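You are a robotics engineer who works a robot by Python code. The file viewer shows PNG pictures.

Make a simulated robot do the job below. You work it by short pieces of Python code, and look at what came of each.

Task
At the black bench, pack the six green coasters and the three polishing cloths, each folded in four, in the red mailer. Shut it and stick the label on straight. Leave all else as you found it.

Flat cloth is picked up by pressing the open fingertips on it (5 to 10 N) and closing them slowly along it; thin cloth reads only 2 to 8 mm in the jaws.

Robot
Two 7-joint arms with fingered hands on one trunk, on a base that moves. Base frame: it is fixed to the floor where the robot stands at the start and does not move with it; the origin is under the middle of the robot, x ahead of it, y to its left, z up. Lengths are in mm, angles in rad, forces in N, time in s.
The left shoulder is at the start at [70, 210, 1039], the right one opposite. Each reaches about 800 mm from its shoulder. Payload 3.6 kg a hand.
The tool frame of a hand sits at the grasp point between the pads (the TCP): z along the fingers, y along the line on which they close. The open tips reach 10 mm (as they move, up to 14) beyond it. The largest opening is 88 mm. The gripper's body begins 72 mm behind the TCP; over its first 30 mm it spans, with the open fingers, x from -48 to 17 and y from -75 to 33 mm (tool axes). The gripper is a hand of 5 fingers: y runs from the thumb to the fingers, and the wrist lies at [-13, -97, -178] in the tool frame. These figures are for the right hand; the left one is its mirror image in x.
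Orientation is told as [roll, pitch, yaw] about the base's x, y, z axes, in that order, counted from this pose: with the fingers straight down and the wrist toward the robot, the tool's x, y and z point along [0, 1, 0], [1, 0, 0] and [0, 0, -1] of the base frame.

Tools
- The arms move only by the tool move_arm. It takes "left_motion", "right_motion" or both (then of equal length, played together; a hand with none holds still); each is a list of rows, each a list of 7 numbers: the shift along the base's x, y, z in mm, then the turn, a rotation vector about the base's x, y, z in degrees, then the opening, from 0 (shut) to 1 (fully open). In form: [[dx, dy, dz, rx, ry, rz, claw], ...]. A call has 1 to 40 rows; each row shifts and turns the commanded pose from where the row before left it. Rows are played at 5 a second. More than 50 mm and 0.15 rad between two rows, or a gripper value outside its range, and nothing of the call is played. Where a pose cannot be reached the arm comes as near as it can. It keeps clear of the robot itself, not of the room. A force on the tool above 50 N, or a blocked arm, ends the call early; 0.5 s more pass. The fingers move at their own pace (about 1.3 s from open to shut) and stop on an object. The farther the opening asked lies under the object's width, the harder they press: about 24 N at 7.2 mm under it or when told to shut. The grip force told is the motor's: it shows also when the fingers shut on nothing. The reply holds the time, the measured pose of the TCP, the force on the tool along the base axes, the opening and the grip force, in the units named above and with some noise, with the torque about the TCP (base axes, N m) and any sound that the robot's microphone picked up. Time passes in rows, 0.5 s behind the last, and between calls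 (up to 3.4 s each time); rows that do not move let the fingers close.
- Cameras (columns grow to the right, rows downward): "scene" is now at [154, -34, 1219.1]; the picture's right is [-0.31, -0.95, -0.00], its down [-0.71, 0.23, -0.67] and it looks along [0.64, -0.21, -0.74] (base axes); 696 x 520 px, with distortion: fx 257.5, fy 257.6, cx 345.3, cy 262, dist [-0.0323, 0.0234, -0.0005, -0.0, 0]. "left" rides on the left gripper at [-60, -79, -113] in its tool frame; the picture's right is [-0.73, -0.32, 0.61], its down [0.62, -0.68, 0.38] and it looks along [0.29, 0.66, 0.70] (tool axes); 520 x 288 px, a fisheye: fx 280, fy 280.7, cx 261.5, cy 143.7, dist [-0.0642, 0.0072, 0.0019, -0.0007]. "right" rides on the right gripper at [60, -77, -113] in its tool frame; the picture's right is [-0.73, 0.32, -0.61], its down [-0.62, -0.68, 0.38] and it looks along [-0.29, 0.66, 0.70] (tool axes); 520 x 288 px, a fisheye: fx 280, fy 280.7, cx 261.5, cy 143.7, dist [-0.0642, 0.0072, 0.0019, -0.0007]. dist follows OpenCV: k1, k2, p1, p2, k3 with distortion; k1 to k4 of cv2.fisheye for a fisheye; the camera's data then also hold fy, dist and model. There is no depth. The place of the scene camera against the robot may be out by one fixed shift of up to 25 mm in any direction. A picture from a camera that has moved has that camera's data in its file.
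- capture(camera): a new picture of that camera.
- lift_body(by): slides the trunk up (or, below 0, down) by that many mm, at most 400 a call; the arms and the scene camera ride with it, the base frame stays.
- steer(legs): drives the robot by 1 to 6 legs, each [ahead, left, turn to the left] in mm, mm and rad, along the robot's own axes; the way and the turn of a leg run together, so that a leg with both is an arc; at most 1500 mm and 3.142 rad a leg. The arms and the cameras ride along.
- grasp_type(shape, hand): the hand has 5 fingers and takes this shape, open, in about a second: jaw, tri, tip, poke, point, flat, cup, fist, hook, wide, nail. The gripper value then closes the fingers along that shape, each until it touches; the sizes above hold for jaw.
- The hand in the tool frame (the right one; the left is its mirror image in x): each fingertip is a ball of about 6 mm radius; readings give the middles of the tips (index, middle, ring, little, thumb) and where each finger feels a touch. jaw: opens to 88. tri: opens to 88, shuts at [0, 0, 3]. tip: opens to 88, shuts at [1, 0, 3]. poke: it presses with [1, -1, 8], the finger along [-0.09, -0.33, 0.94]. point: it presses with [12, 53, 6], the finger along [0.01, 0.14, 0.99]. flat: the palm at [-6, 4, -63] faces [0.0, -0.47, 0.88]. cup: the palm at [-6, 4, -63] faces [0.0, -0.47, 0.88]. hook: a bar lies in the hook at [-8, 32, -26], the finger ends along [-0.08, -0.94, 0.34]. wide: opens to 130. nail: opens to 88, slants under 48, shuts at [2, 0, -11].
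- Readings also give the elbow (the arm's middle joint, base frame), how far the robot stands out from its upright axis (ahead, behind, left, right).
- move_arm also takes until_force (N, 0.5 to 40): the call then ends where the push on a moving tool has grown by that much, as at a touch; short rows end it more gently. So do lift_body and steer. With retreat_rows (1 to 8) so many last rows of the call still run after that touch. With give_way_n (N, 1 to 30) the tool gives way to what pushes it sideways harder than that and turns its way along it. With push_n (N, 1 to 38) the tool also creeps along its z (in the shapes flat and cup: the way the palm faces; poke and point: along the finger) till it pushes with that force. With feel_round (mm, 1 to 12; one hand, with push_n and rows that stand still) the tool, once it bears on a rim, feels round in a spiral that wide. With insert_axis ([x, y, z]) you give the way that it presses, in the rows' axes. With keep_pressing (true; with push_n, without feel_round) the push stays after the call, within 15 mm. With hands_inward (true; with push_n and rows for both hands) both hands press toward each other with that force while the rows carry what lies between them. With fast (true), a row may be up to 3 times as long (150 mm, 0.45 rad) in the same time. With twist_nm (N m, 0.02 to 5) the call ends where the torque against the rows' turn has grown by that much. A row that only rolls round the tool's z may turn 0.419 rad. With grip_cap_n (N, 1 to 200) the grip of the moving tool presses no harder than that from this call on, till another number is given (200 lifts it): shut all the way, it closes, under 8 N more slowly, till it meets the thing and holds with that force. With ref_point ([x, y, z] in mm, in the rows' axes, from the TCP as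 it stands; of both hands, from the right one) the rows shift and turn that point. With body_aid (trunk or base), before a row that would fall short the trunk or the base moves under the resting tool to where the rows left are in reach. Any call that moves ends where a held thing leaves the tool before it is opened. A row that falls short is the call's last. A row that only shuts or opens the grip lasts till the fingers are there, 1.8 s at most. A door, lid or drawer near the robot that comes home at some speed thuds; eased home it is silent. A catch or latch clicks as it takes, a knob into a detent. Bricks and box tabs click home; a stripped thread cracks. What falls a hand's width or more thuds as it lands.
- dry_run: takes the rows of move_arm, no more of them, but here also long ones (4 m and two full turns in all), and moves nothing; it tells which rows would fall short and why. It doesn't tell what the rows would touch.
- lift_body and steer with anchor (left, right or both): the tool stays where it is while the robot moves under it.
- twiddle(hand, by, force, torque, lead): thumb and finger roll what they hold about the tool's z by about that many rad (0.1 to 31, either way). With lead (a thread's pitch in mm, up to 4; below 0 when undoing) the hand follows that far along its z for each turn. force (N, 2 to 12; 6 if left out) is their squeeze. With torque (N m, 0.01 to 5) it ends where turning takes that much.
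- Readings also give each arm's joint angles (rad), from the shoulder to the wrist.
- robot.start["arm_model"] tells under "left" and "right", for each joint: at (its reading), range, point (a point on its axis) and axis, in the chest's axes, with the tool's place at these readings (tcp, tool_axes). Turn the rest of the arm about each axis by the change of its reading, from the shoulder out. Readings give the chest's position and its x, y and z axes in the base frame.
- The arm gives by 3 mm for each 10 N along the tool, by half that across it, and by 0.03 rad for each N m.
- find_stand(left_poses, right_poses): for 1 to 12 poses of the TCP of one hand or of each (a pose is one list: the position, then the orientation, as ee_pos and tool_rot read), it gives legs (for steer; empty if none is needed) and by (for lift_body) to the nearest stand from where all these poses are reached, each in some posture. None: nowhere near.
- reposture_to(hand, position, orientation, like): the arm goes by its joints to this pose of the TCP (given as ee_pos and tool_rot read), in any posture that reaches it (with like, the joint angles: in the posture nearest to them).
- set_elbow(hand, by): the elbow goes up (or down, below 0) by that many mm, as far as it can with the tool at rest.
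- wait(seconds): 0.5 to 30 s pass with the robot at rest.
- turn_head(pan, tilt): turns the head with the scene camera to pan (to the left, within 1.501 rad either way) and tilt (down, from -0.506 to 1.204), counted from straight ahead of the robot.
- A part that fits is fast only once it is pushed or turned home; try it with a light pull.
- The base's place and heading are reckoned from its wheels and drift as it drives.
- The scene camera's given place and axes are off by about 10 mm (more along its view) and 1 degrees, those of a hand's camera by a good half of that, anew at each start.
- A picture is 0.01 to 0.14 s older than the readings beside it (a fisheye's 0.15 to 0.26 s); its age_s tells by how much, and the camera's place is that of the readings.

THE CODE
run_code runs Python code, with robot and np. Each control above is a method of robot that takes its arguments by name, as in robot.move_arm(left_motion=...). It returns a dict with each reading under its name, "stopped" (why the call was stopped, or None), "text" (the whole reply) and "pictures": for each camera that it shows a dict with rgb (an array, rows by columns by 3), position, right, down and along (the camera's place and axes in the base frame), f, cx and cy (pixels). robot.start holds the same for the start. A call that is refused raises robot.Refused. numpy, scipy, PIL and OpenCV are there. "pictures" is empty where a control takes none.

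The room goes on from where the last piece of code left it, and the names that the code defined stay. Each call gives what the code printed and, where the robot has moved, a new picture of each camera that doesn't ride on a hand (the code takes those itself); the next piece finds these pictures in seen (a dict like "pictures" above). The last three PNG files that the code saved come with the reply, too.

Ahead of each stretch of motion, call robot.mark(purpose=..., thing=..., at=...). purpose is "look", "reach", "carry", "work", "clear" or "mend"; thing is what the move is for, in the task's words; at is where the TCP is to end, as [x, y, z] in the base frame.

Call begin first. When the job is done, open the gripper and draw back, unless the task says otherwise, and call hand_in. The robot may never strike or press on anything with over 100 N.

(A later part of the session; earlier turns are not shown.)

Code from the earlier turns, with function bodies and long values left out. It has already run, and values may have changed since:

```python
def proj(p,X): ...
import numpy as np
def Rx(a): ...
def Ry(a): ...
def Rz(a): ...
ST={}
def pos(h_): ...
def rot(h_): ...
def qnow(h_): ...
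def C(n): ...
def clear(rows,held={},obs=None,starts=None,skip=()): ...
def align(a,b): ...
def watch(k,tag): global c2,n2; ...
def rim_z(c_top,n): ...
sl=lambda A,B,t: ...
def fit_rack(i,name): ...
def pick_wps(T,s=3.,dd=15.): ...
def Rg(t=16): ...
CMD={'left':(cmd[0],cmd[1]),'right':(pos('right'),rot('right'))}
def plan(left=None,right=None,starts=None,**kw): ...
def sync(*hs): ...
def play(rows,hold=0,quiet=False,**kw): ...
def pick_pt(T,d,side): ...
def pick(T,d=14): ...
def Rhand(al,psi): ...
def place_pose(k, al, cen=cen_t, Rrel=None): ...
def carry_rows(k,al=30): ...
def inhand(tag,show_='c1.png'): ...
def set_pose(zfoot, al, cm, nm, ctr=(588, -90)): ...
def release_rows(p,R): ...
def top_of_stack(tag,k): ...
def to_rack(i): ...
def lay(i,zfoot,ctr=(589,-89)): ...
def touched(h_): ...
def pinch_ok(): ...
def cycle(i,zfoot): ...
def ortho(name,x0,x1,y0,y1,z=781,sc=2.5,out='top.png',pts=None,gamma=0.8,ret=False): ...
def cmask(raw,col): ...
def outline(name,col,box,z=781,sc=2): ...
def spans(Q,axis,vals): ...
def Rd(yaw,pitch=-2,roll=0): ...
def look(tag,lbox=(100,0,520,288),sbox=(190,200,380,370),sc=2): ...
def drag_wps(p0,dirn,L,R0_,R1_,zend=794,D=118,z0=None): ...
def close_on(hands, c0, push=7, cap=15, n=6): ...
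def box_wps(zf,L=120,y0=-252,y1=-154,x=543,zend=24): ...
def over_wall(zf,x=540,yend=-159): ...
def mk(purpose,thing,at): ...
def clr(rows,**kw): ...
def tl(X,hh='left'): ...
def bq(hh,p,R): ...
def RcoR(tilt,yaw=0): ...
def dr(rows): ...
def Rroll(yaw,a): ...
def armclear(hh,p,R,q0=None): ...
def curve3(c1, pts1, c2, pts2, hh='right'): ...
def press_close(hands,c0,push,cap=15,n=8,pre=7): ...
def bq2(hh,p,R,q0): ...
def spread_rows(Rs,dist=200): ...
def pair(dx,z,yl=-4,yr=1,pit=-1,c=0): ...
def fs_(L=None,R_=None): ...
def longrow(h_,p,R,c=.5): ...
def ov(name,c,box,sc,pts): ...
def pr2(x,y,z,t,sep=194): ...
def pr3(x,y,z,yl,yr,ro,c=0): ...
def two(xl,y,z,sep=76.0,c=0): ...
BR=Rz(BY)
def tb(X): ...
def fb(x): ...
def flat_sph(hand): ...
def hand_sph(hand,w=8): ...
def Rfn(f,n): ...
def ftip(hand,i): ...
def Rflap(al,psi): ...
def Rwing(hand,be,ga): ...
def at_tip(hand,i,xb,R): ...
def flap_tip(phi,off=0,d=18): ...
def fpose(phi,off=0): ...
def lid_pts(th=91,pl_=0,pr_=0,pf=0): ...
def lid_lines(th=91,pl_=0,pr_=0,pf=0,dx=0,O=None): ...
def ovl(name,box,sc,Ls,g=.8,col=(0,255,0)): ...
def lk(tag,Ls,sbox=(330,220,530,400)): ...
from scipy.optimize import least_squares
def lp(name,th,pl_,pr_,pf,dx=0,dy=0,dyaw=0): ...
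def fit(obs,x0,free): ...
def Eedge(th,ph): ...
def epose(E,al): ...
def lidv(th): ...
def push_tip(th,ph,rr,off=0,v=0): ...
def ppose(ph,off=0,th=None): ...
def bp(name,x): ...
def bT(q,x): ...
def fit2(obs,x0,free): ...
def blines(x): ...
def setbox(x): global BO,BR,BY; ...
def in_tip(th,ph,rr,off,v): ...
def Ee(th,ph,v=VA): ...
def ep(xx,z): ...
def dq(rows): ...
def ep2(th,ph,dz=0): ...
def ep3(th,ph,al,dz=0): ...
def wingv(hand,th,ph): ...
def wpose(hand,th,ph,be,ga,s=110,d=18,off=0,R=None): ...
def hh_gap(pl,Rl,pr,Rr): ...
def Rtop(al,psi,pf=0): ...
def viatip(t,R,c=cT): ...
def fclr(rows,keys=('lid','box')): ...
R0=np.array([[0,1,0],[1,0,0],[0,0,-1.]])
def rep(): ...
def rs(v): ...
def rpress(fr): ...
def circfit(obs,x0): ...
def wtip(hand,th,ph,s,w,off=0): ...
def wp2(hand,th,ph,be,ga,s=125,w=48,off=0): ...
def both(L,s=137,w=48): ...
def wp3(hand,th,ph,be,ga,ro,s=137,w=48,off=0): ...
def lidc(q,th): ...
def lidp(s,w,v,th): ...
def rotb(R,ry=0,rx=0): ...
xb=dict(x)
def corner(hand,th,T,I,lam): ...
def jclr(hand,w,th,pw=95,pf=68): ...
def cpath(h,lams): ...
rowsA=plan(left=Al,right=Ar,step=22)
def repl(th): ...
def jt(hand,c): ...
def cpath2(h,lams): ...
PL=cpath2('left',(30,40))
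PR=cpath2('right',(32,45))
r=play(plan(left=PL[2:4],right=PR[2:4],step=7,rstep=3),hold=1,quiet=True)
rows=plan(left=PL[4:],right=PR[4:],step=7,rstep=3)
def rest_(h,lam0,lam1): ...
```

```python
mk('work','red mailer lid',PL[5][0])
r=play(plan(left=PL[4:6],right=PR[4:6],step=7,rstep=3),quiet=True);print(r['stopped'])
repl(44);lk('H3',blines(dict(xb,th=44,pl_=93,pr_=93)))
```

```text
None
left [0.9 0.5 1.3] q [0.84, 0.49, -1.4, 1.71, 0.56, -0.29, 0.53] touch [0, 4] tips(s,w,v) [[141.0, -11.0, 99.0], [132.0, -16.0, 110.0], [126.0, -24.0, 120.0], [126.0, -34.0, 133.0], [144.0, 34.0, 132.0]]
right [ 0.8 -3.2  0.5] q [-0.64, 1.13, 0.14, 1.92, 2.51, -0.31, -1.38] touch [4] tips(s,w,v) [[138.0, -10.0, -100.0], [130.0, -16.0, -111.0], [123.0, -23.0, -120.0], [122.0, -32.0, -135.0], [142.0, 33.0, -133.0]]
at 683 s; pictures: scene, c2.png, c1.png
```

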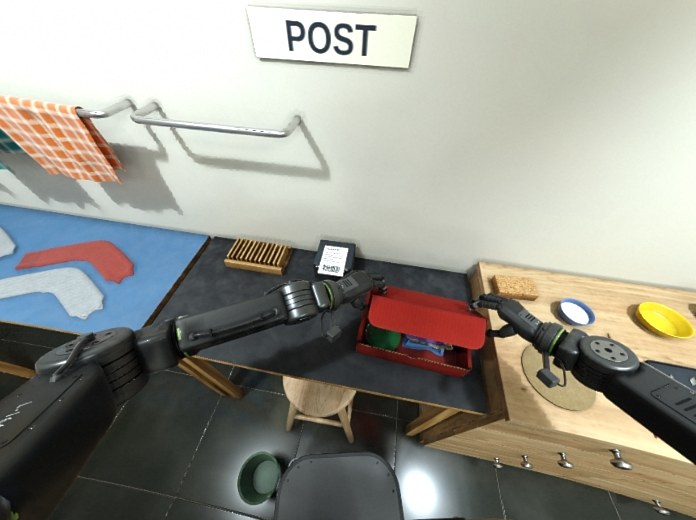

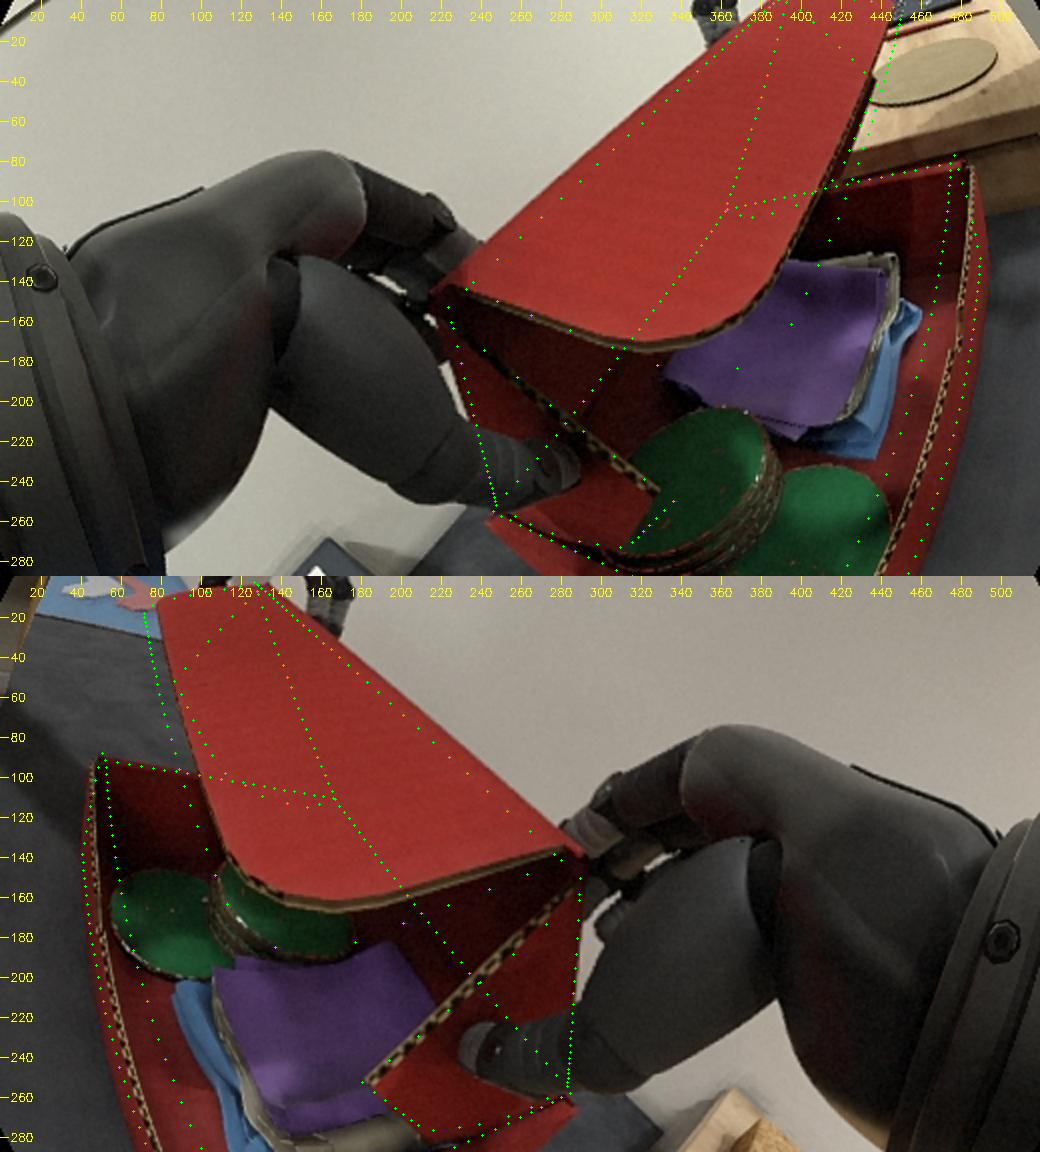

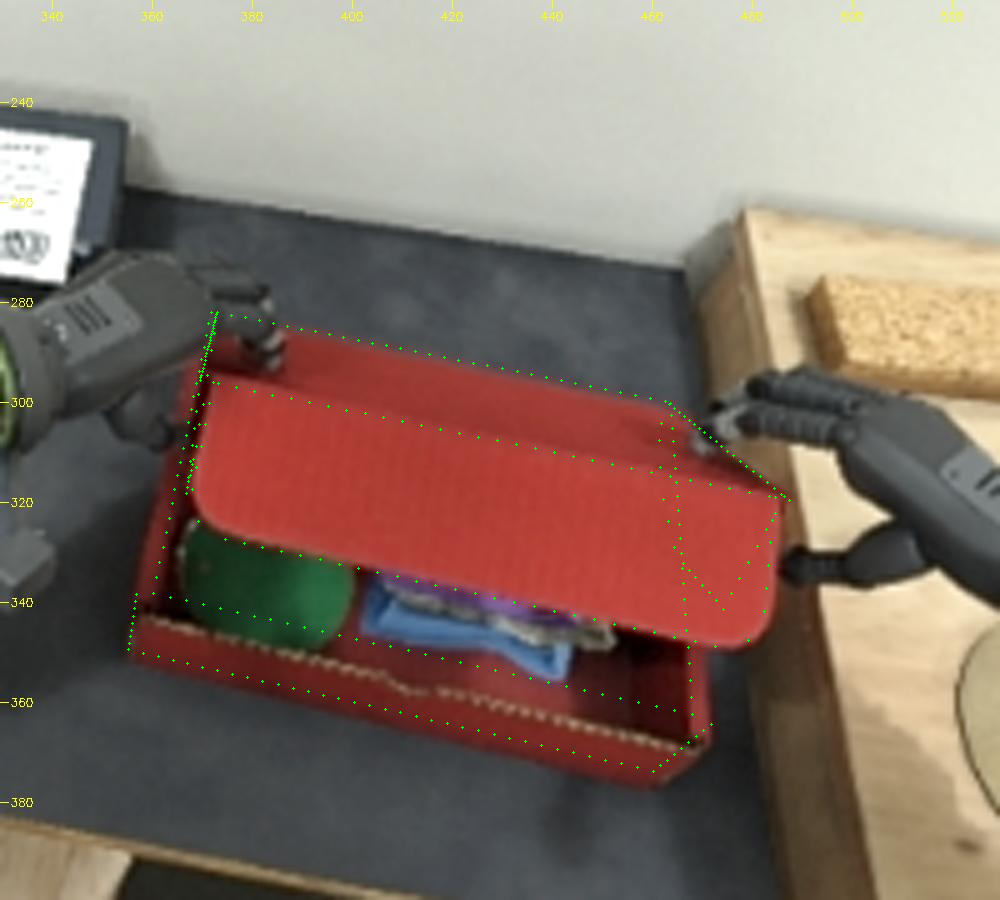

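```python
rows=plan(left=PL[6:],right=PR[6:],step=7,rstep=3)
if dr(rows):
    mk('work','red mailer lid',PL[-1][0])
    r=play(rows,hold=1,quiet=True);print(r['stopped'])
repl(25);lk('H4',blines(dict(xb,th=25,pl_=92,pr_=92)))
```

```text
9 every row is in reach
None
left [1.  0.4 2.3] q [0.51, 0.47, -1.19, 1.7, 0.22, -0.18, 0.43] touch [0, 4] tips(s,w,v) [[135.0, -11.0, 101.0], [127.0, -15.0, 111.0], [121.0, -22.0, 121.0], [120.0, -32.0, 134.0], [147.0, 32.0, 133.0]]
right [ 0.5 -2.8 -0.3] q [-0.62, 0.76, 0.19, 1.86, 2.33, -0.46, -1.64] touch [4] tips(s,w,v) [[134.0, -11.0, -100.0], [126.0, -14.0, -111.0], [118.0, -20.0, -121.0], [116.0, -29.0, -135.0], [146.0, 32.0, -133.0]]
at 686 s; pictures: scene, c2.png, c1.png
```

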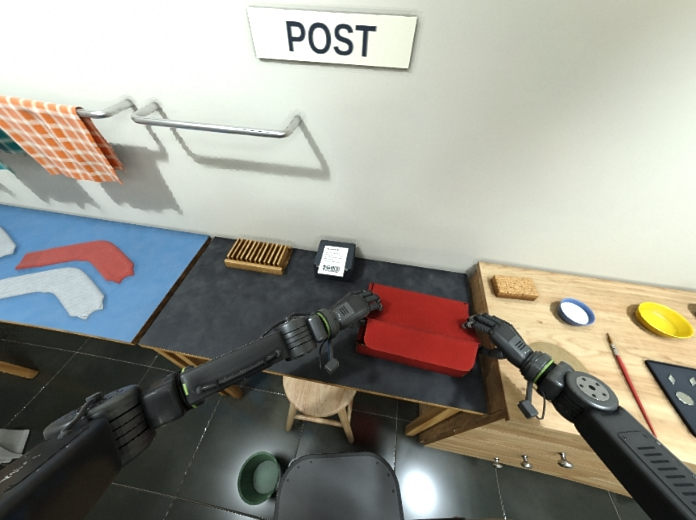

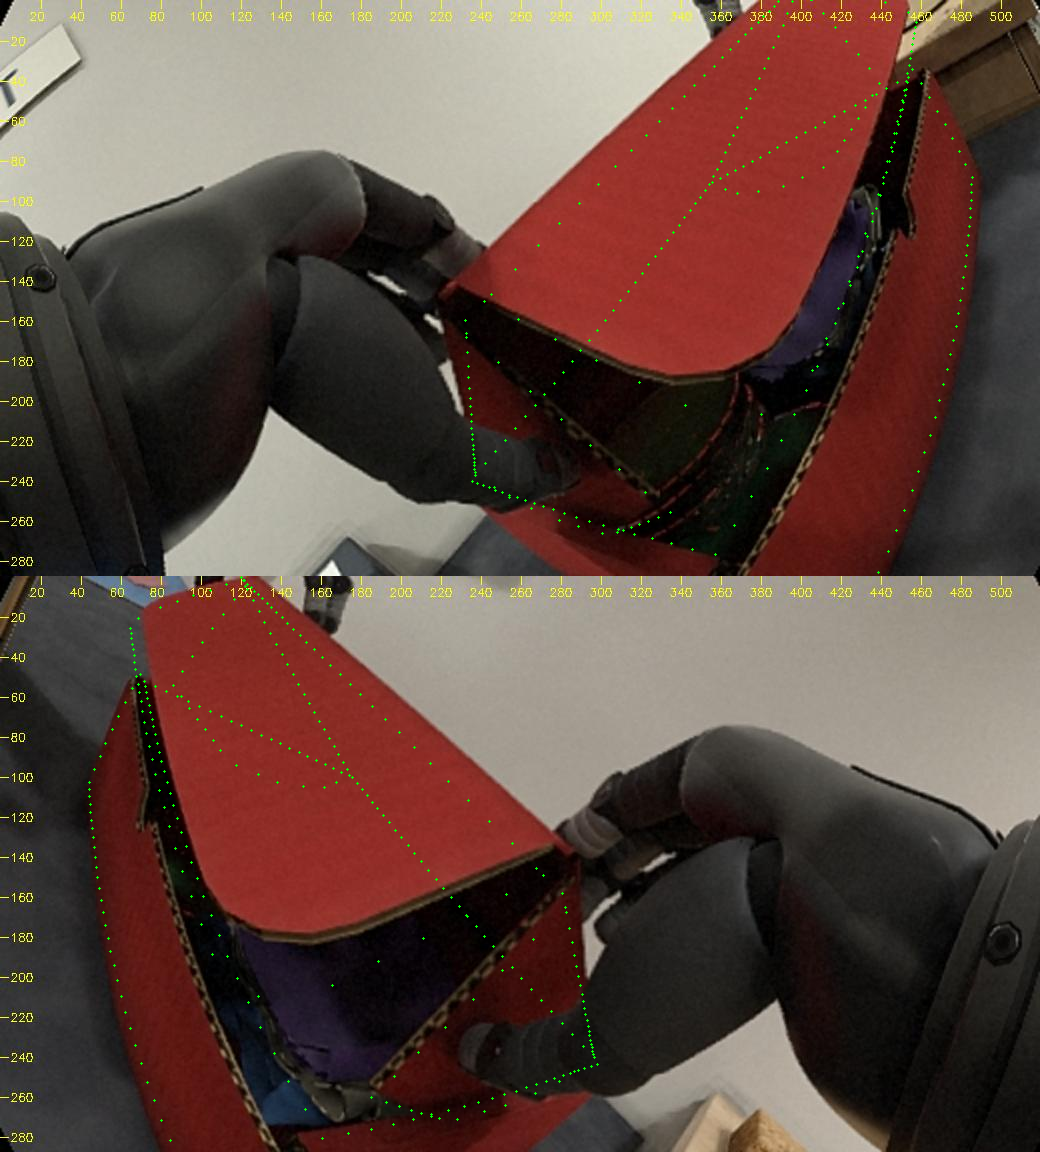

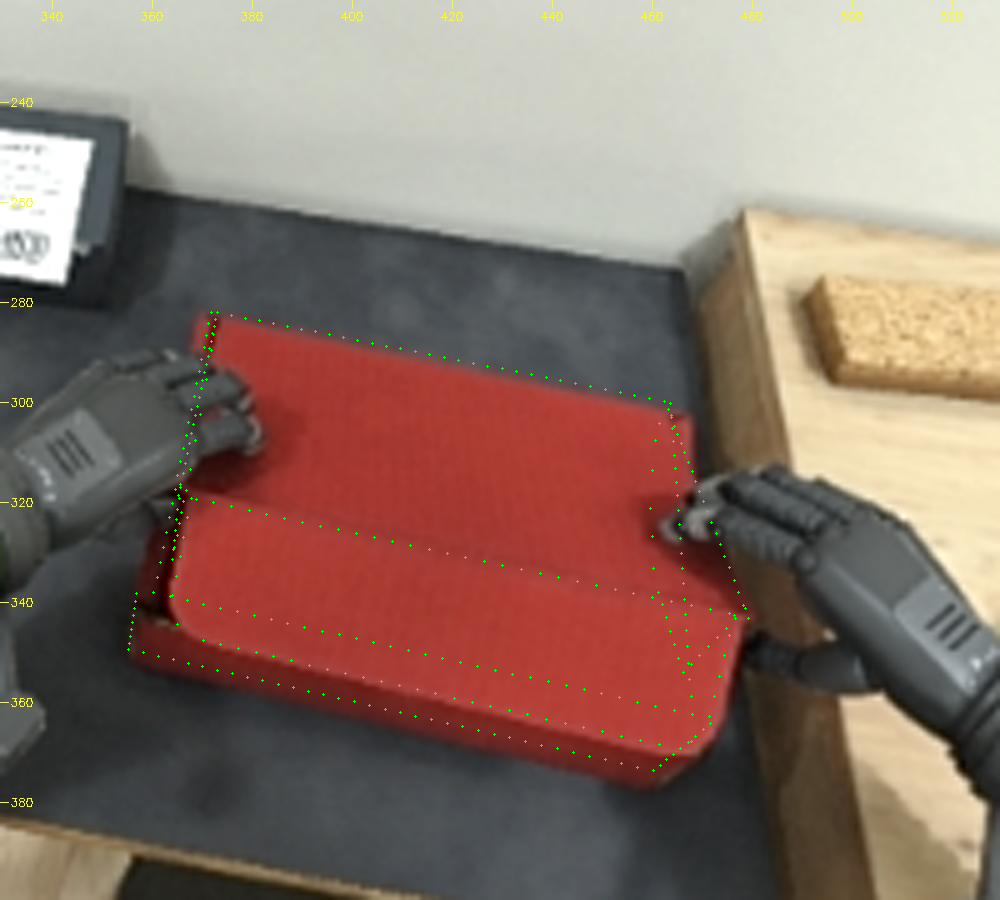

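```python
obs=[('sH4','TL',(366,317.5)),('sH4','TR',(479,343)),('sH4','HL',(373,282)),('sH4','HR',(463.5,301.5)),('sH4',np.array([2,140,0.]),(369,282)),('sH4',np.array([2,-140,0.]),(468,303)),('sH4','fL',(365.5,344.5)),('sH4','fR',(469.5,369)),('sH4',np.array([-182,-140,-76.]),(461,377)),('sH4',np.array([-182,140,-76.]),(355.8,352.3)),
('lH4','TL',(219,146)),('lH4','fL',(368,187)),('lH4','wL',(327,247)),('rH4','TR',(287,139)),('rH4','fR',(128,177)),('rH4','wR',(186,254))]
x=fit2(obs,dict(th=25,pf=68,pr_=92,pl_=92),['th','pr_','pl_','pf','dx','dy','dyaw']);xb=dict(x);setbox(xb)
for nm,ob in dict(wallL=[('sH4',(358.3,342.5)),('sH3',(358.3,342.5)),('rH3',(47,91)),('rH4',(67,50))],wallR=[('sH3',(468.5,369)),('lH3',(485,82)),('lH4',(464,35))],notch=[('sH3',(412.5,357.5)),('lH4',(455,112)),('rH4',(74,117))]).items():
    v=least_squares(lambda v:np.concatenate([np.ravel(proj(C(n),fb(v)))[:2]-uv for n,uv in ob]),[-180,0,0]);print(nm,v.x.round(0),v.fun.round(0))
def Rbk(tilt,lean,yaw): return BR@Rz(yaw)@Rx(lean)@Ry(tilt)@R0
for tilt,lean,yaw in[(39,0,0),(39,20,0),(39,30,0),(35,30,15),(30,25,20),(39,40,0)]:
    R=Rbk(tilt,lean,yaw);p=fb([10,40,-16])-R@jt('right',.72)[0]
    print('R',tilt,lean,yaw,bq('right',p,R),[tb(p+R@t).round(0).tolist() for t in jt('right',.72)],tb(p+R@[-13,-97,-178]).round(0))
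for tilt,lean,yaw in[(-45,0,0),(-30,0,0),(-30,0,-15),(-30,-15,0),(-40,0,-25),(-25,-20,-10)]:
    R=Rbk(tilt,lean,yaw);p=fb([-178,40,35])-R@jt('left',.48)[1]
    print('L',tilt,lean,yaw,bq('left',p,R),[tb(p+R@t).round(0).tolist() for t in jt('left',.48)],tb(p+R@[13,-97,-178]).round(0))
```

```text
{'th': 28.3, 'pr_': 89.2, 'pl_': 93.0, 'pf': 69.6, 'dx': -7.1, 'dy': 1.9, 'dyaw': -0.6} [-2. -0.  3.  1. -1.  2.  1.  2.  0.  1. -0.  0. -0. -0. -0.  0. -1.  1. -1.  0. -7.  4. -1. -1.  3.  1.  6.  1. -1.  1. -0.  0.]
box [ 672.4 -167.7  856. ] -6.2
wallL [-180.  133.   -2.] [ 0. -1.  0. -1. -0. -0. -1. -0.]
wallR [-182. -133.   -3.] [-0. -0.  0. -1. -0.  0.]
notch [-183.    1.   -7.] [-1. -2. -2. -1. -3.  1.]
R 39 0 0 (0.08, [1.56, 0.35, -2.48, 1.06, 2.16, -0.83, 0.74]) [[10.0, 40.0, -16.0], [10.0, 26.0, -16.0], [-48.0, 35.0, 32.0]] [ 19.  22. 209.]
R 39 20 0 (0.3, [0.94, 0.66, -1.23, 1.09, 1.49, -1.12, 0.56]) [[10.0, 40.0, -16.0], [10.0, 27.0, -21.0], [-48.0, 19.0, 28.0]] [ 19. -54. 189.]
R 39 30 0 (0.62, [1.23, 0.7, -1.88, 1.04, 2.24, -0.78, 0.23]) [[10.0, 40.0, -16.0], [10.0, 28.0, -23.0], [-48.0, 11.0, 23.0]] [ 19. -88. 170.]
R 35 30 15 (0.37, [1.02, 0.65, -1.41, 0.91, 1.9, -1.04, 0.04]) [[10.0, 40.0, -16.0], [13.0, 28.0, -23.0], [-42.0, -1.0, 20.0]] [ 37. -85. 170.]
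R 30 25 20 (0.48, [1.08, 0.69, -1.53, 1.04, 1.84, -0.93, 0.1]) [[10.0, 40.0, -16.0], [15.0, 28.0, -22.0], [-43.0, -2.0, 17.0]] [ 23. -73. 179.]
R 39 40 0 (0.49, [0.94, 0.71, -1.39, 0.94, 2.12, -0.92, 0.07]) [[10.0, 40.0, -16.0], [10.0, 29.0, -25.0], [-48.0, 5.0, 18.0]] [  19. -118.  145.]
L -45 0 0 (0.38, [-0.09, -0.02, -1.12, 1.54, -1.51, -0.84, 1.51]) [[-178.0, 26.0, 35.0], [-178.0, 40.0, 35.0], [-218.0, 31.0, -3.0]] [-394.   44.   75.]
L -30 0 0 (0.38, [0.02, -0.01, -1.18, 1.7, -0.98, -1.04, 1.13]) [[-178.0, 26.0, 35.0], [-178.0, 40.0, 35.0], [-226.0, 31.0, 9.0]] [-376.   44.  129.]
L -30 0 -15 (0.52, [0.03, 0.12, -1.12, 1.81, -0.72, -0.8, 0.89]) [[-182.0, 27.0, 35.0], [-178.0, 40.0, 35.0], [-227.0, 44.0, 9.0]] [-368.   95.  129.]
L -30 -15 0 (0.44, [-0.04, 0.03, -1.1, 1.75, -0.93, -0.87, 1.29]) [[-178.0, 26.0, 39.0], [-178.0, 40.0, 35.0], [-226.0, 25.0, 12.0]] [-376.   68.  125.]
L -40 0 -25 (0.56, [-0.07, 0.16, -0.97, 1.76, -0.76, -0.36, 0.83]) [[-184.0, 27.0, 35.0], [-178.0, 40.0, 35.0], [-221.0, 50.0, 1.0]] [-368.  133.   94.]
L -25 -20 -10 (0.55, [0.04, 0.15, -1.07, 1.85, -0.49, -0.77, 1.06]) [[-181.0, 27.0, 40.0], [-178.0, 40.0, 35.0], [-230.0, 33.0, 17.0]] [-357.  114.  138.]
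at 686 s; pictures: none, as the robot has not moved
```

```python
OB={'H1':[('s','TL',(380,245.8)),('s','TR',(492,266.8)),('l','TL',(292,104)),('r','TR',(222,104)),('l','wL',(340,226)),('r','wR',(173,229)),('l','HR',(406,115)),('r','HL',(121,119)),('s','HR',(463.5,301))],
'H2':[('s','TL',(376,268)),('s','TR',(492.3,291.3)),('l','TL',(214,143)),('r','TR',(299,142)),('l','wL',(329,241)),('r','wR',(178,245))],
'H3':[('s','TL',(371,294.3)),('s','TR',(487,319)),('l','TL',(213,149)),('r','TR',(293,139)),('l','wL',(328,245)),('r','wR',(183,252)),('s','HL',(373,282.5)),('s','cL',(369,282.5))],
'H4':[('s','TL',(366,317.5)),('s','TR',(479,343)),('l','TL',(219,146)),('r','TR',(287,139)),('l','wL',(327,247)),('r','wR',(186,254)),('s','HL',(373,282)),('s','HR',(463.5,301.5)),('s','cL',(369,282)),('s','cR',(468,303))]}
def mp(k,th,L,ws,hw,pw):
    es,en=lidv(th);ev=np.array([0,1.,0]);ew=lambda sg:sg*np.cos(np.radians(pw))*ev+np.sin(np.radians(pw))*en
    return dict(TL=L*es+hw*ev,TR=L*es-hw*ev,wL=128*ev+63*ew(1)+ws*es,wR=-128*ev+63*ew(-1)+ws*es,HL=131*ev,HR=-131*ev,cL=np.array([2,140,0.]),cR=np.array([2,-140,0.]))[k]
def rs(v):
    o=[]
    for j,(tag,ob) in enumerate(OB.items()):
        for c_,k,uv in ob:
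            q=Rz(v[3])@mp(k,v[7+j],v[4],v[5],v[6],57 if j==0 else 93)+[v[0]+(v[11] if j==0 else 0),v[1],v[2]];o+=list(np.ravel(proj(C(c_+tag),fb(q)))[:2]-uv)
    return o
s=least_squares(rs,[6,0,0,0,178,148,130,84,64,44,25,0],loss='soft_l1',f_scale=1.5);print(s.x.round(1),np.round(s.fun))
```

```text
[  3.2  -0.2   0.4   0.  176.6 146.3 126.4  84.5  66.2  46.4  27.8   3.5] [ 1. -1.  0. -1.  0. -0.  1.  1. -1. -0. -1.  1.  1.  1.  1.  1.  1.  0.  0. -1. -0. -1.  0.  0.  0. -1.  2.  1.  1. -0. -0. -1.  1. -1.  2. -4.  0. -0.  1.
  1. -1. -7. -1.  0.  1. -1.  0. -1.  1. -1.  0.  2.  1.  1. -0.  2.  0. -5. -1.  1.  1.  0.  1. -0. -0. -1.]
at 686 s; pictures: none, as the robot has not moved
```

```python
xb.update(dx=3,dy=0,dyaw=0,th=27.5,pf=69,pl_=92,pr_=92);setbox(xb);sync('right')
cR=.72
def backstop(tilt,lean,yaw,xf=10.,zt=None,v=28):
    R=Rbk(tilt,lean,yaw);i_,m_,t_=jt('right',cR);p=fb([xf,v,0])-R@m_
    t=tb(p+R@t_);q=lidc(t,27.5);p=p+[0,0,(q[1]-(-7.0))/np.cos(np.radians(27.5))]
    return p,R
for a in[(41,30,0),(41,35,0),(41,25,10),(36,35,10)]:
    pB,RB=backstop(*a);p0_,R0_=CMD['right']
    wp=[(p0_+BR@[4,-14,22],R0_,.55),(pB+BR@[-25,-75,62],sl(R0_,RB,.6),cR),(pB+BR@[10,-6,36],RB,cR),(pB+BR@[8,0,6],RB,cR),(pB,RB,cR)]
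    rows=plan(right=wp,step=20);print(a,len(rows['right_motion']),dq(rows),[tb(pB+RB@t).round(0).tolist() for t in jt('right',cR)])
pB,RB=backstop(41,30,0)
wp=[(p0_+BR@[4,-14,22],R0_,.55),(pB+BR@[-25,-75,62],sl(R0_,RB,.6),cR),(pB+BR@[10,-6,36],RB,cR),(pB+BR@[8,0,6],RB,cR),(pB,RB,cR)]
clr(plan(right=wp[:4],step=20))
```

```text
box [ 675.3 -168.   856. ] -6.2
(41, 30, 0) 16 OK [[10.0, 40.0, -9.0], [10.0, 28.0, -16.0], [-46.0, 10.0, 32.0]]
(41, 35, 0) 16 OK [[10.0, 39.0, -6.0], [10.0, 28.0, -15.0], [-46.0, 6.0, 32.0]]
(41, 25, 10) 16 OK [[8.0, 40.0, -13.0], [10.0, 28.0, -19.0], [-43.0, 5.0, 30.0]]
(36, 35, 10) 15 OK [[8.0, 39.0, -2.0], [10.0, 28.0, -10.0], [-46.0, -1.0, 32.0]]
   near ('right', 'lid') -5 mm at row 5 [544.0, -282.0, 917.0]
   near ('right', 'box') 9 mm at row 16 [695.0, -142.0, 846.0]
{'r:box': (9, 16), 'r:lid': (-5, 5)}
at 686 s; pictures: scene
```

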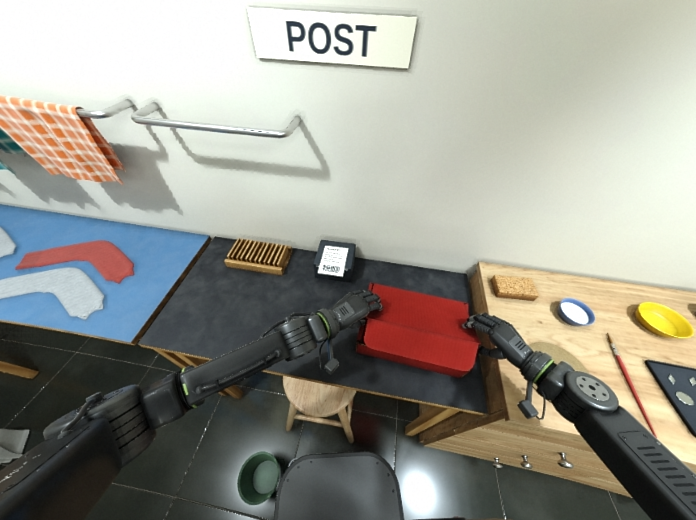

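```python
wp=[(p0_+BR@[10,-20,46],R0_,.52),(pB+BR@[-35,-85,80],sl(R0_,RB,.6),cR),(pB+BR@[10,-6,36],RB,cR),(pB+BR@[8,0,7],RB,cR)]
rows=plan(right=wp,step=18);d=clear(rows);print({k:v for k,v in d.items() if v[0]<40})
if dr(rows) and d[('right','lid')][0]>-1:
    mk('reach','red mailer',pB)
    r=play(rows,quiet=True)
    r=play(plan(right=[(pB+BR@[3,0,1],RB,cR),(pB,RB,cR)],step=3),hold=1,quiet=True);print(r['stopped'])
rep();lk('H5',blines(xb))
```

```text
near ('right', 'lid') 3 mm at row 1 [522.0, -289.0, 895.0]
   near ('right', 'box') 9 mm at row 19 [695.0, -142.0, 847.0]
{('right', 'box'): (np.float64(8.575224551857293), 19, [695.0, -142.0, 847.0]), ('right', 'lid'): (np.float64(3.349580721035906), 1, [522.0, -289.0, 895.0])}
19 every row is in reach
None
left [-128.7  118.9   52.2] [0.3 0.  0.3] [[-118.0, 98.0, 62.0], [-144.0, 127.0, 33.0]] tips [[-114.0, 99.0, 66.0], [-106.0, 110.0, 67.0], [-97.0, 121.0, 70.0], [-93.0, 134.0, 80.0], [-144.0, 132.0, 32.0]]
right [-14.7  23.1  11.8] [ 3.8 -0.5  3.4] [[-52.0, 9.0, 28.0]] tips [[11.0, 41.0, -10.0], [12.0, 28.0, -16.0], [14.0, 15.0, -22.0], [22.0, 0.0, -22.0], [-46.0, 12.0, 33.0]]
at 692 s; pictures: scene, c2.png, c1.png
```

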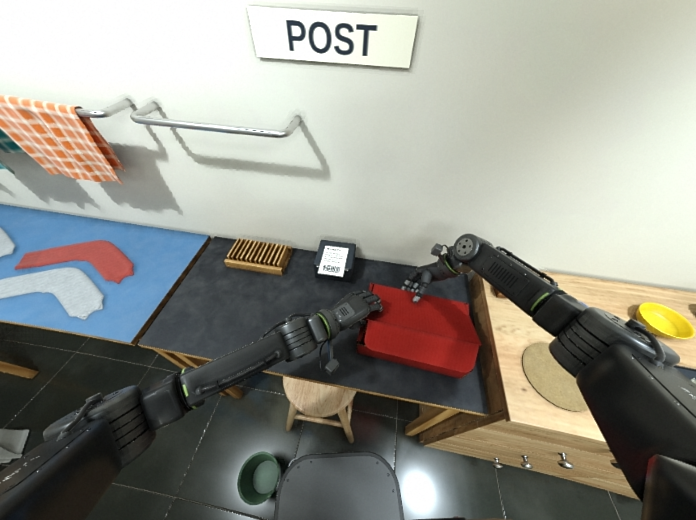

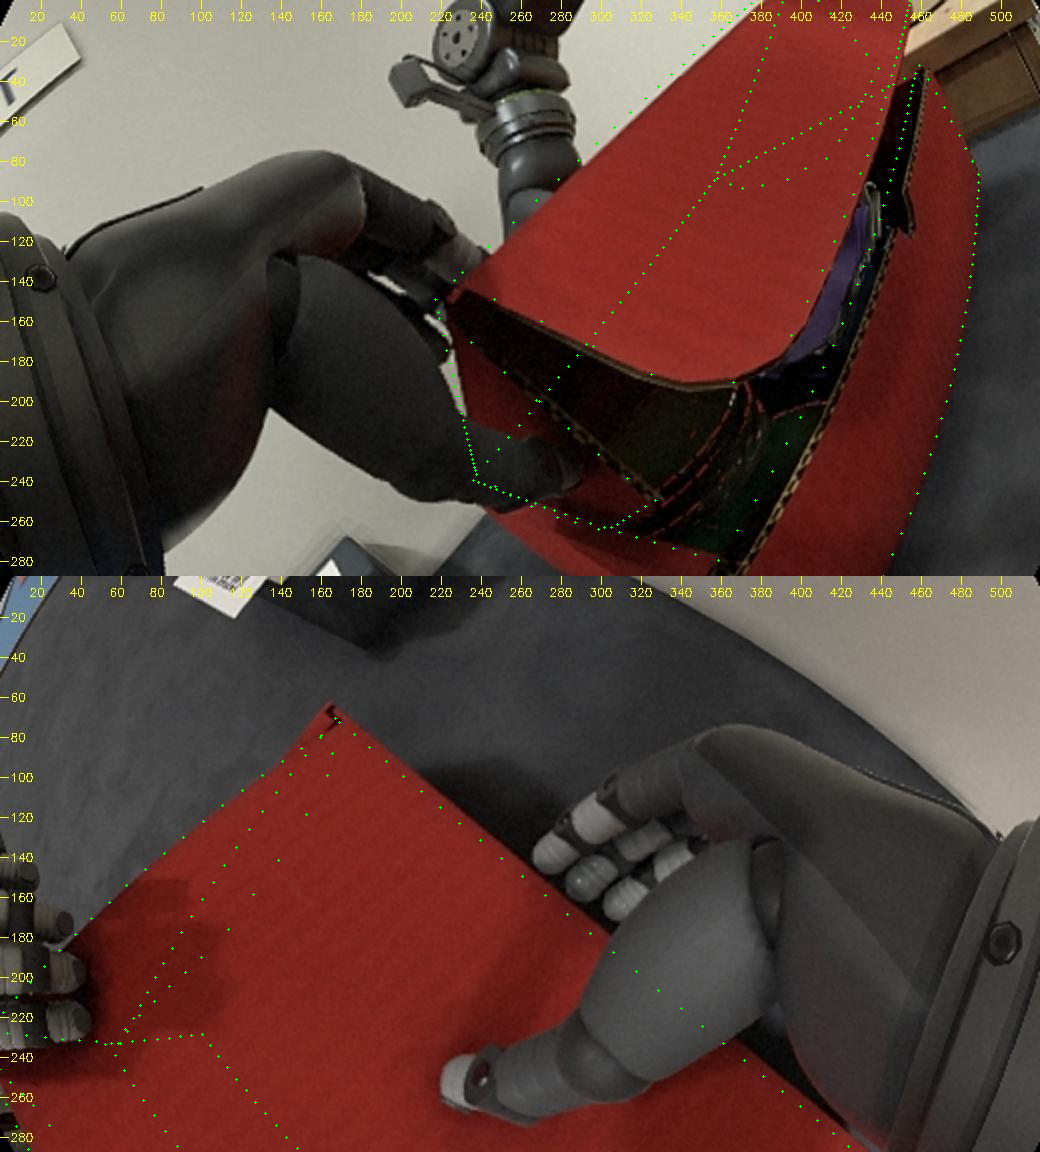

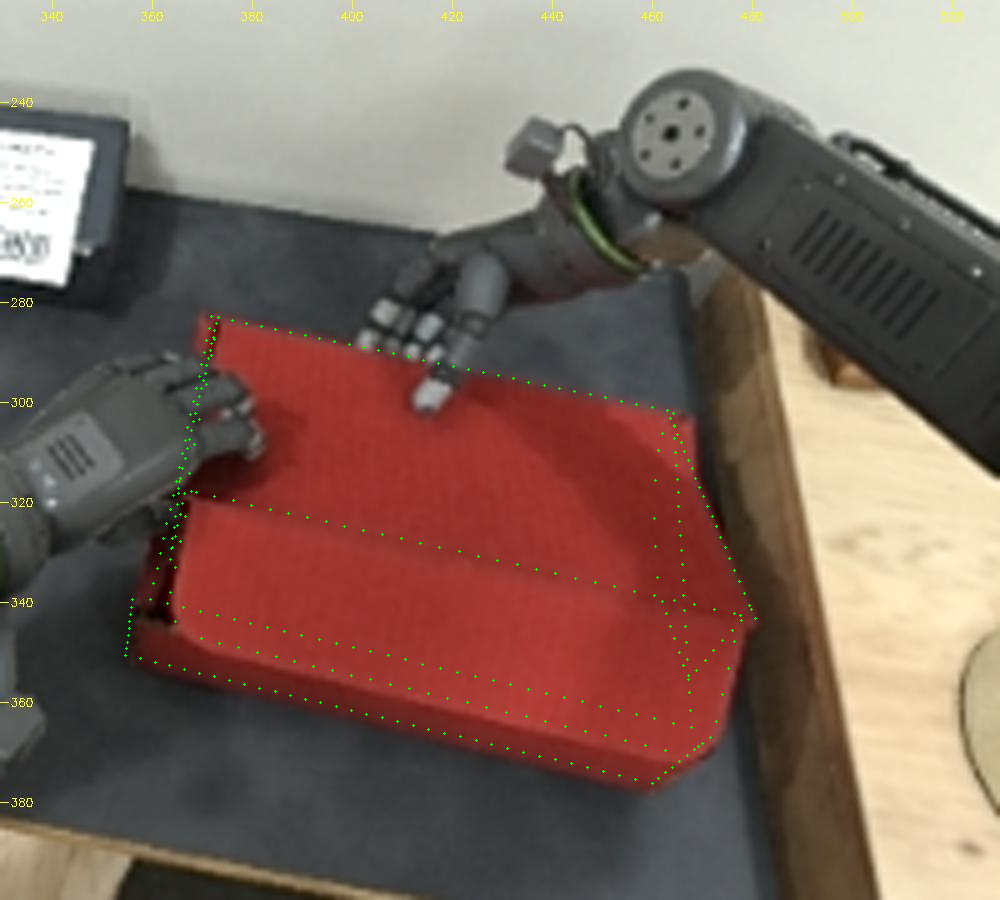

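```python
xb.update(th=26.4,dx=0,dy=-1.0,dyaw=0);setbox(xb);sync('left')
cLp=.48;RP=Rbk(-38,0,-5);mP=jt('left',cLp)[1]
def fp(th,ph,rr=36,off=0,dx=0,v=26):
    es,en=lidv(th);f=np.radians(ph);ef=np.cos(f)*es+np.sin(f)*en;N=np.sin(f)*es-np.cos(f)*en
    return (fb(177.5*es+rr*ef+(7.9+off)*N+[dx,v,0])-RP@mP,RP,cLp)
p0_,R0_=CMD['left']
pre=fp(26.4,69,off=8)
wp=[(p0_+BR@[-4,20,30],R0_,cLp),(pre[0]+BR@[-12,85,52],sl(R0_,RP,.55),cLp),(pre[0]+BR@[-14,14,16],RP,cLp),pre]
push=[fp(26.4,ph,dx=d) for ph,d in((69,0),(80,2),(92,5),(103,9))]
rowsA=plan(left=wp,step=18);clr(rowsA);dr(plan(left=wp+push,step=18))
print([tb(push[-1][0]+RP@t).round(0).tolist() for t in jt('left',cLp)])
```

```text
box [ 675.2 -169.   856. ] -6.2
   near ('left', 'lid') 2 mm at row 1 [547.0, -18.0, 895.0]
{'l:box': (33, 1), 'l:lid': (2, 1)}
18 every row is in reach
[[-167.0, 12.0, 46.0], [-166.0, 26.0, 46.0], [-211.0, 21.0, 13.0]]
at 692 s; pictures: scene
```

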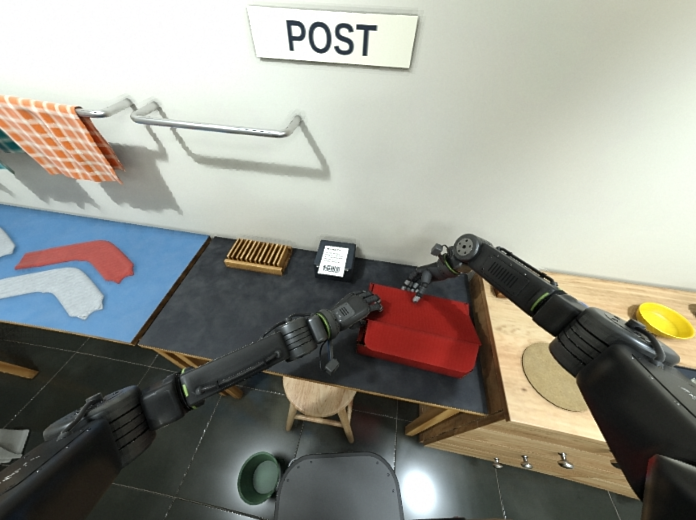

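```python
mk('reach','red mailer tuck flap',pre[0])
r=play(rowsA,quiet=True);print(r['stopped'])
rep();lk('H6',blines(xb))
```

```text
None
left [-219.6   17.5   51.3] [ 0.6 -1.6 -0.7] [[-198.0, 8.0, 61.0], [-237.0, 15.0, 32.0]] tips [[-197.0, 11.0, 66.0], [-196.0, 24.0, 66.0], [-195.0, 38.0, 69.0], [-199.0, 51.0, 78.0], [-240.0, 20.0, 33.0]]
right [-15.5  24.1  12.2] [2.4 0.4 4.5] [[-54.0, 10.0, 28.0]] tips [[10.0, 42.0, -10.0], [11.0, 29.0, -15.0], [13.0, 16.0, -21.0], [21.0, 1.0, -21.0], [-47.0, 13.0, 32.0]]
at 696 s; pictures: scene, c2.png, c1.png
```

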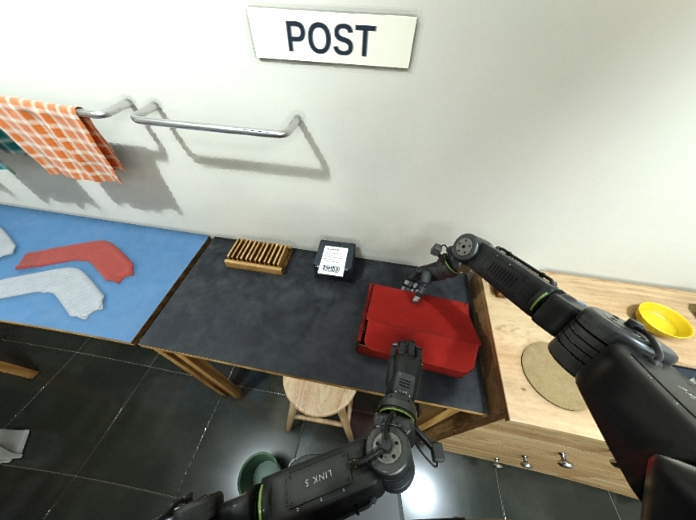

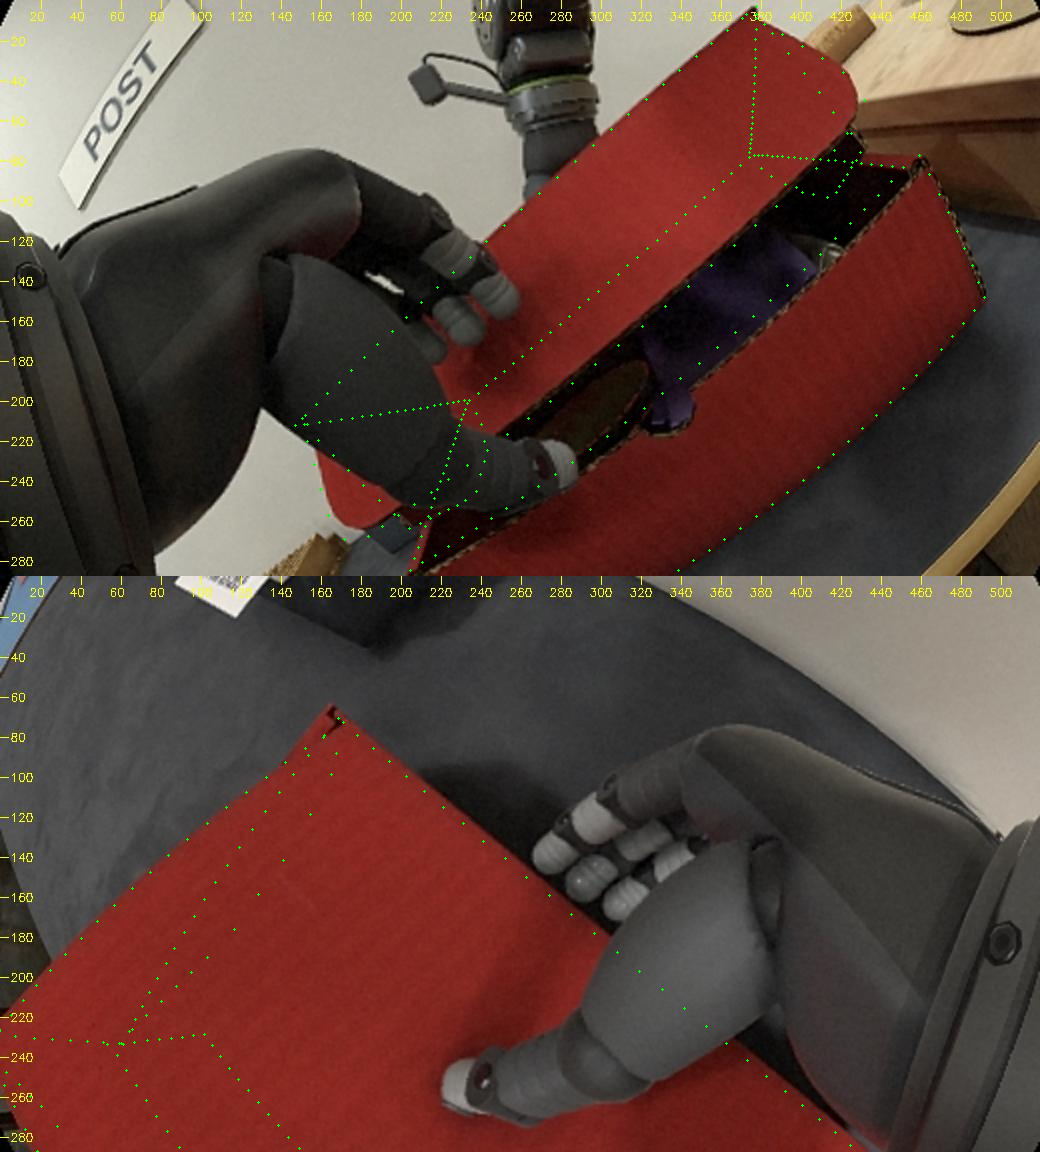

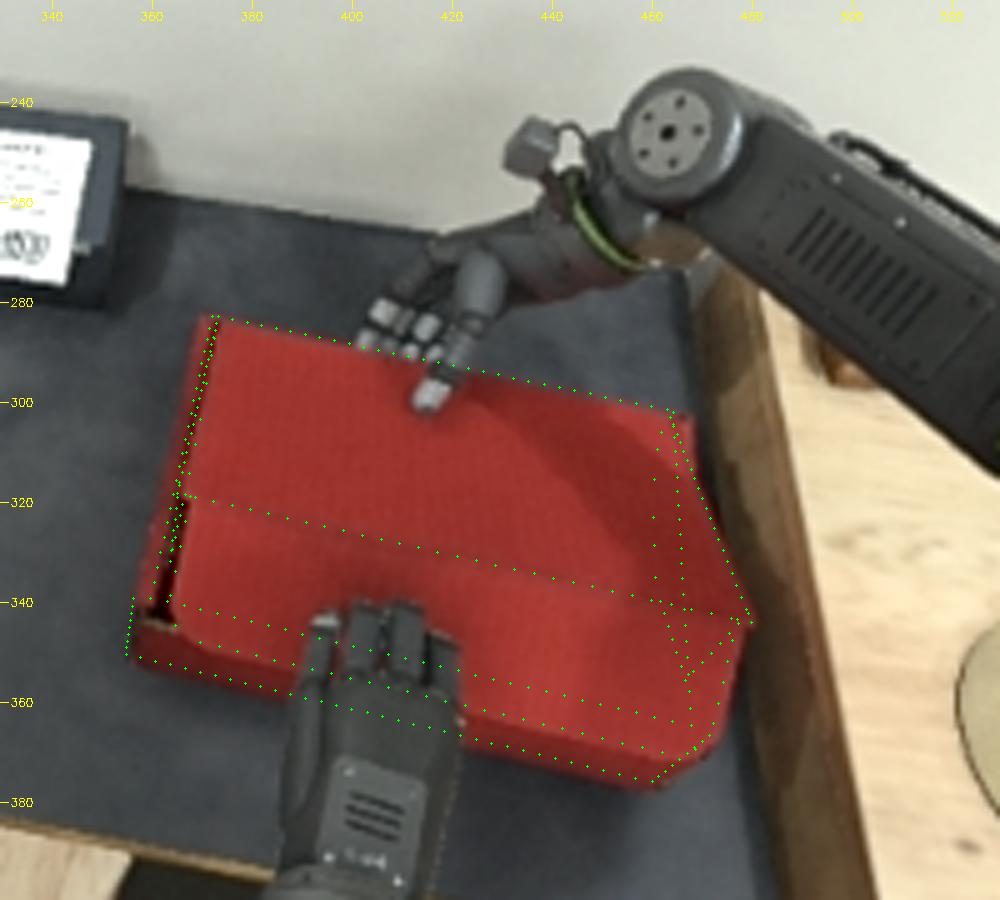

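```python
mk('work','red mailer tuck flap',push[-1][0])
r=play(plan(left=push,step=4),hold=2,until_force=20,quiet=True);print(r['stopped'])
rep();lk('H7',blines(dict(xb,pf=103)))
```

```text
left is off its command by [-1.94 -0.95  1.44]
None
left [-191.6   17.9   32.6] [-7.9  0.6  2.4] [[-160.0, 25.0, 61.0]] tips [[-169.0, 11.0, 48.0], [-167.0, 25.0, 47.0], [-167.0, 38.0, 50.0], [-172.0, 52.0, 60.0], [-212.0, 20.0, 14.0]]
right [-14.9  23.8  13.1] [ 5.3 -1.1  3.9] [[6.0, 42.0, -8.0], [6.0, 30.0, -16.0], [-51.0, 9.0, 28.0]] tips [[11.0, 42.0, -9.0], [12.0, 29.0, -14.0], [14.0, 16.0, -20.0], [21.0, 1.0, -20.0], [-44.0, 13.0, 33.0]]
at 700 s; pictures: scene, c2.png, c1.png
```

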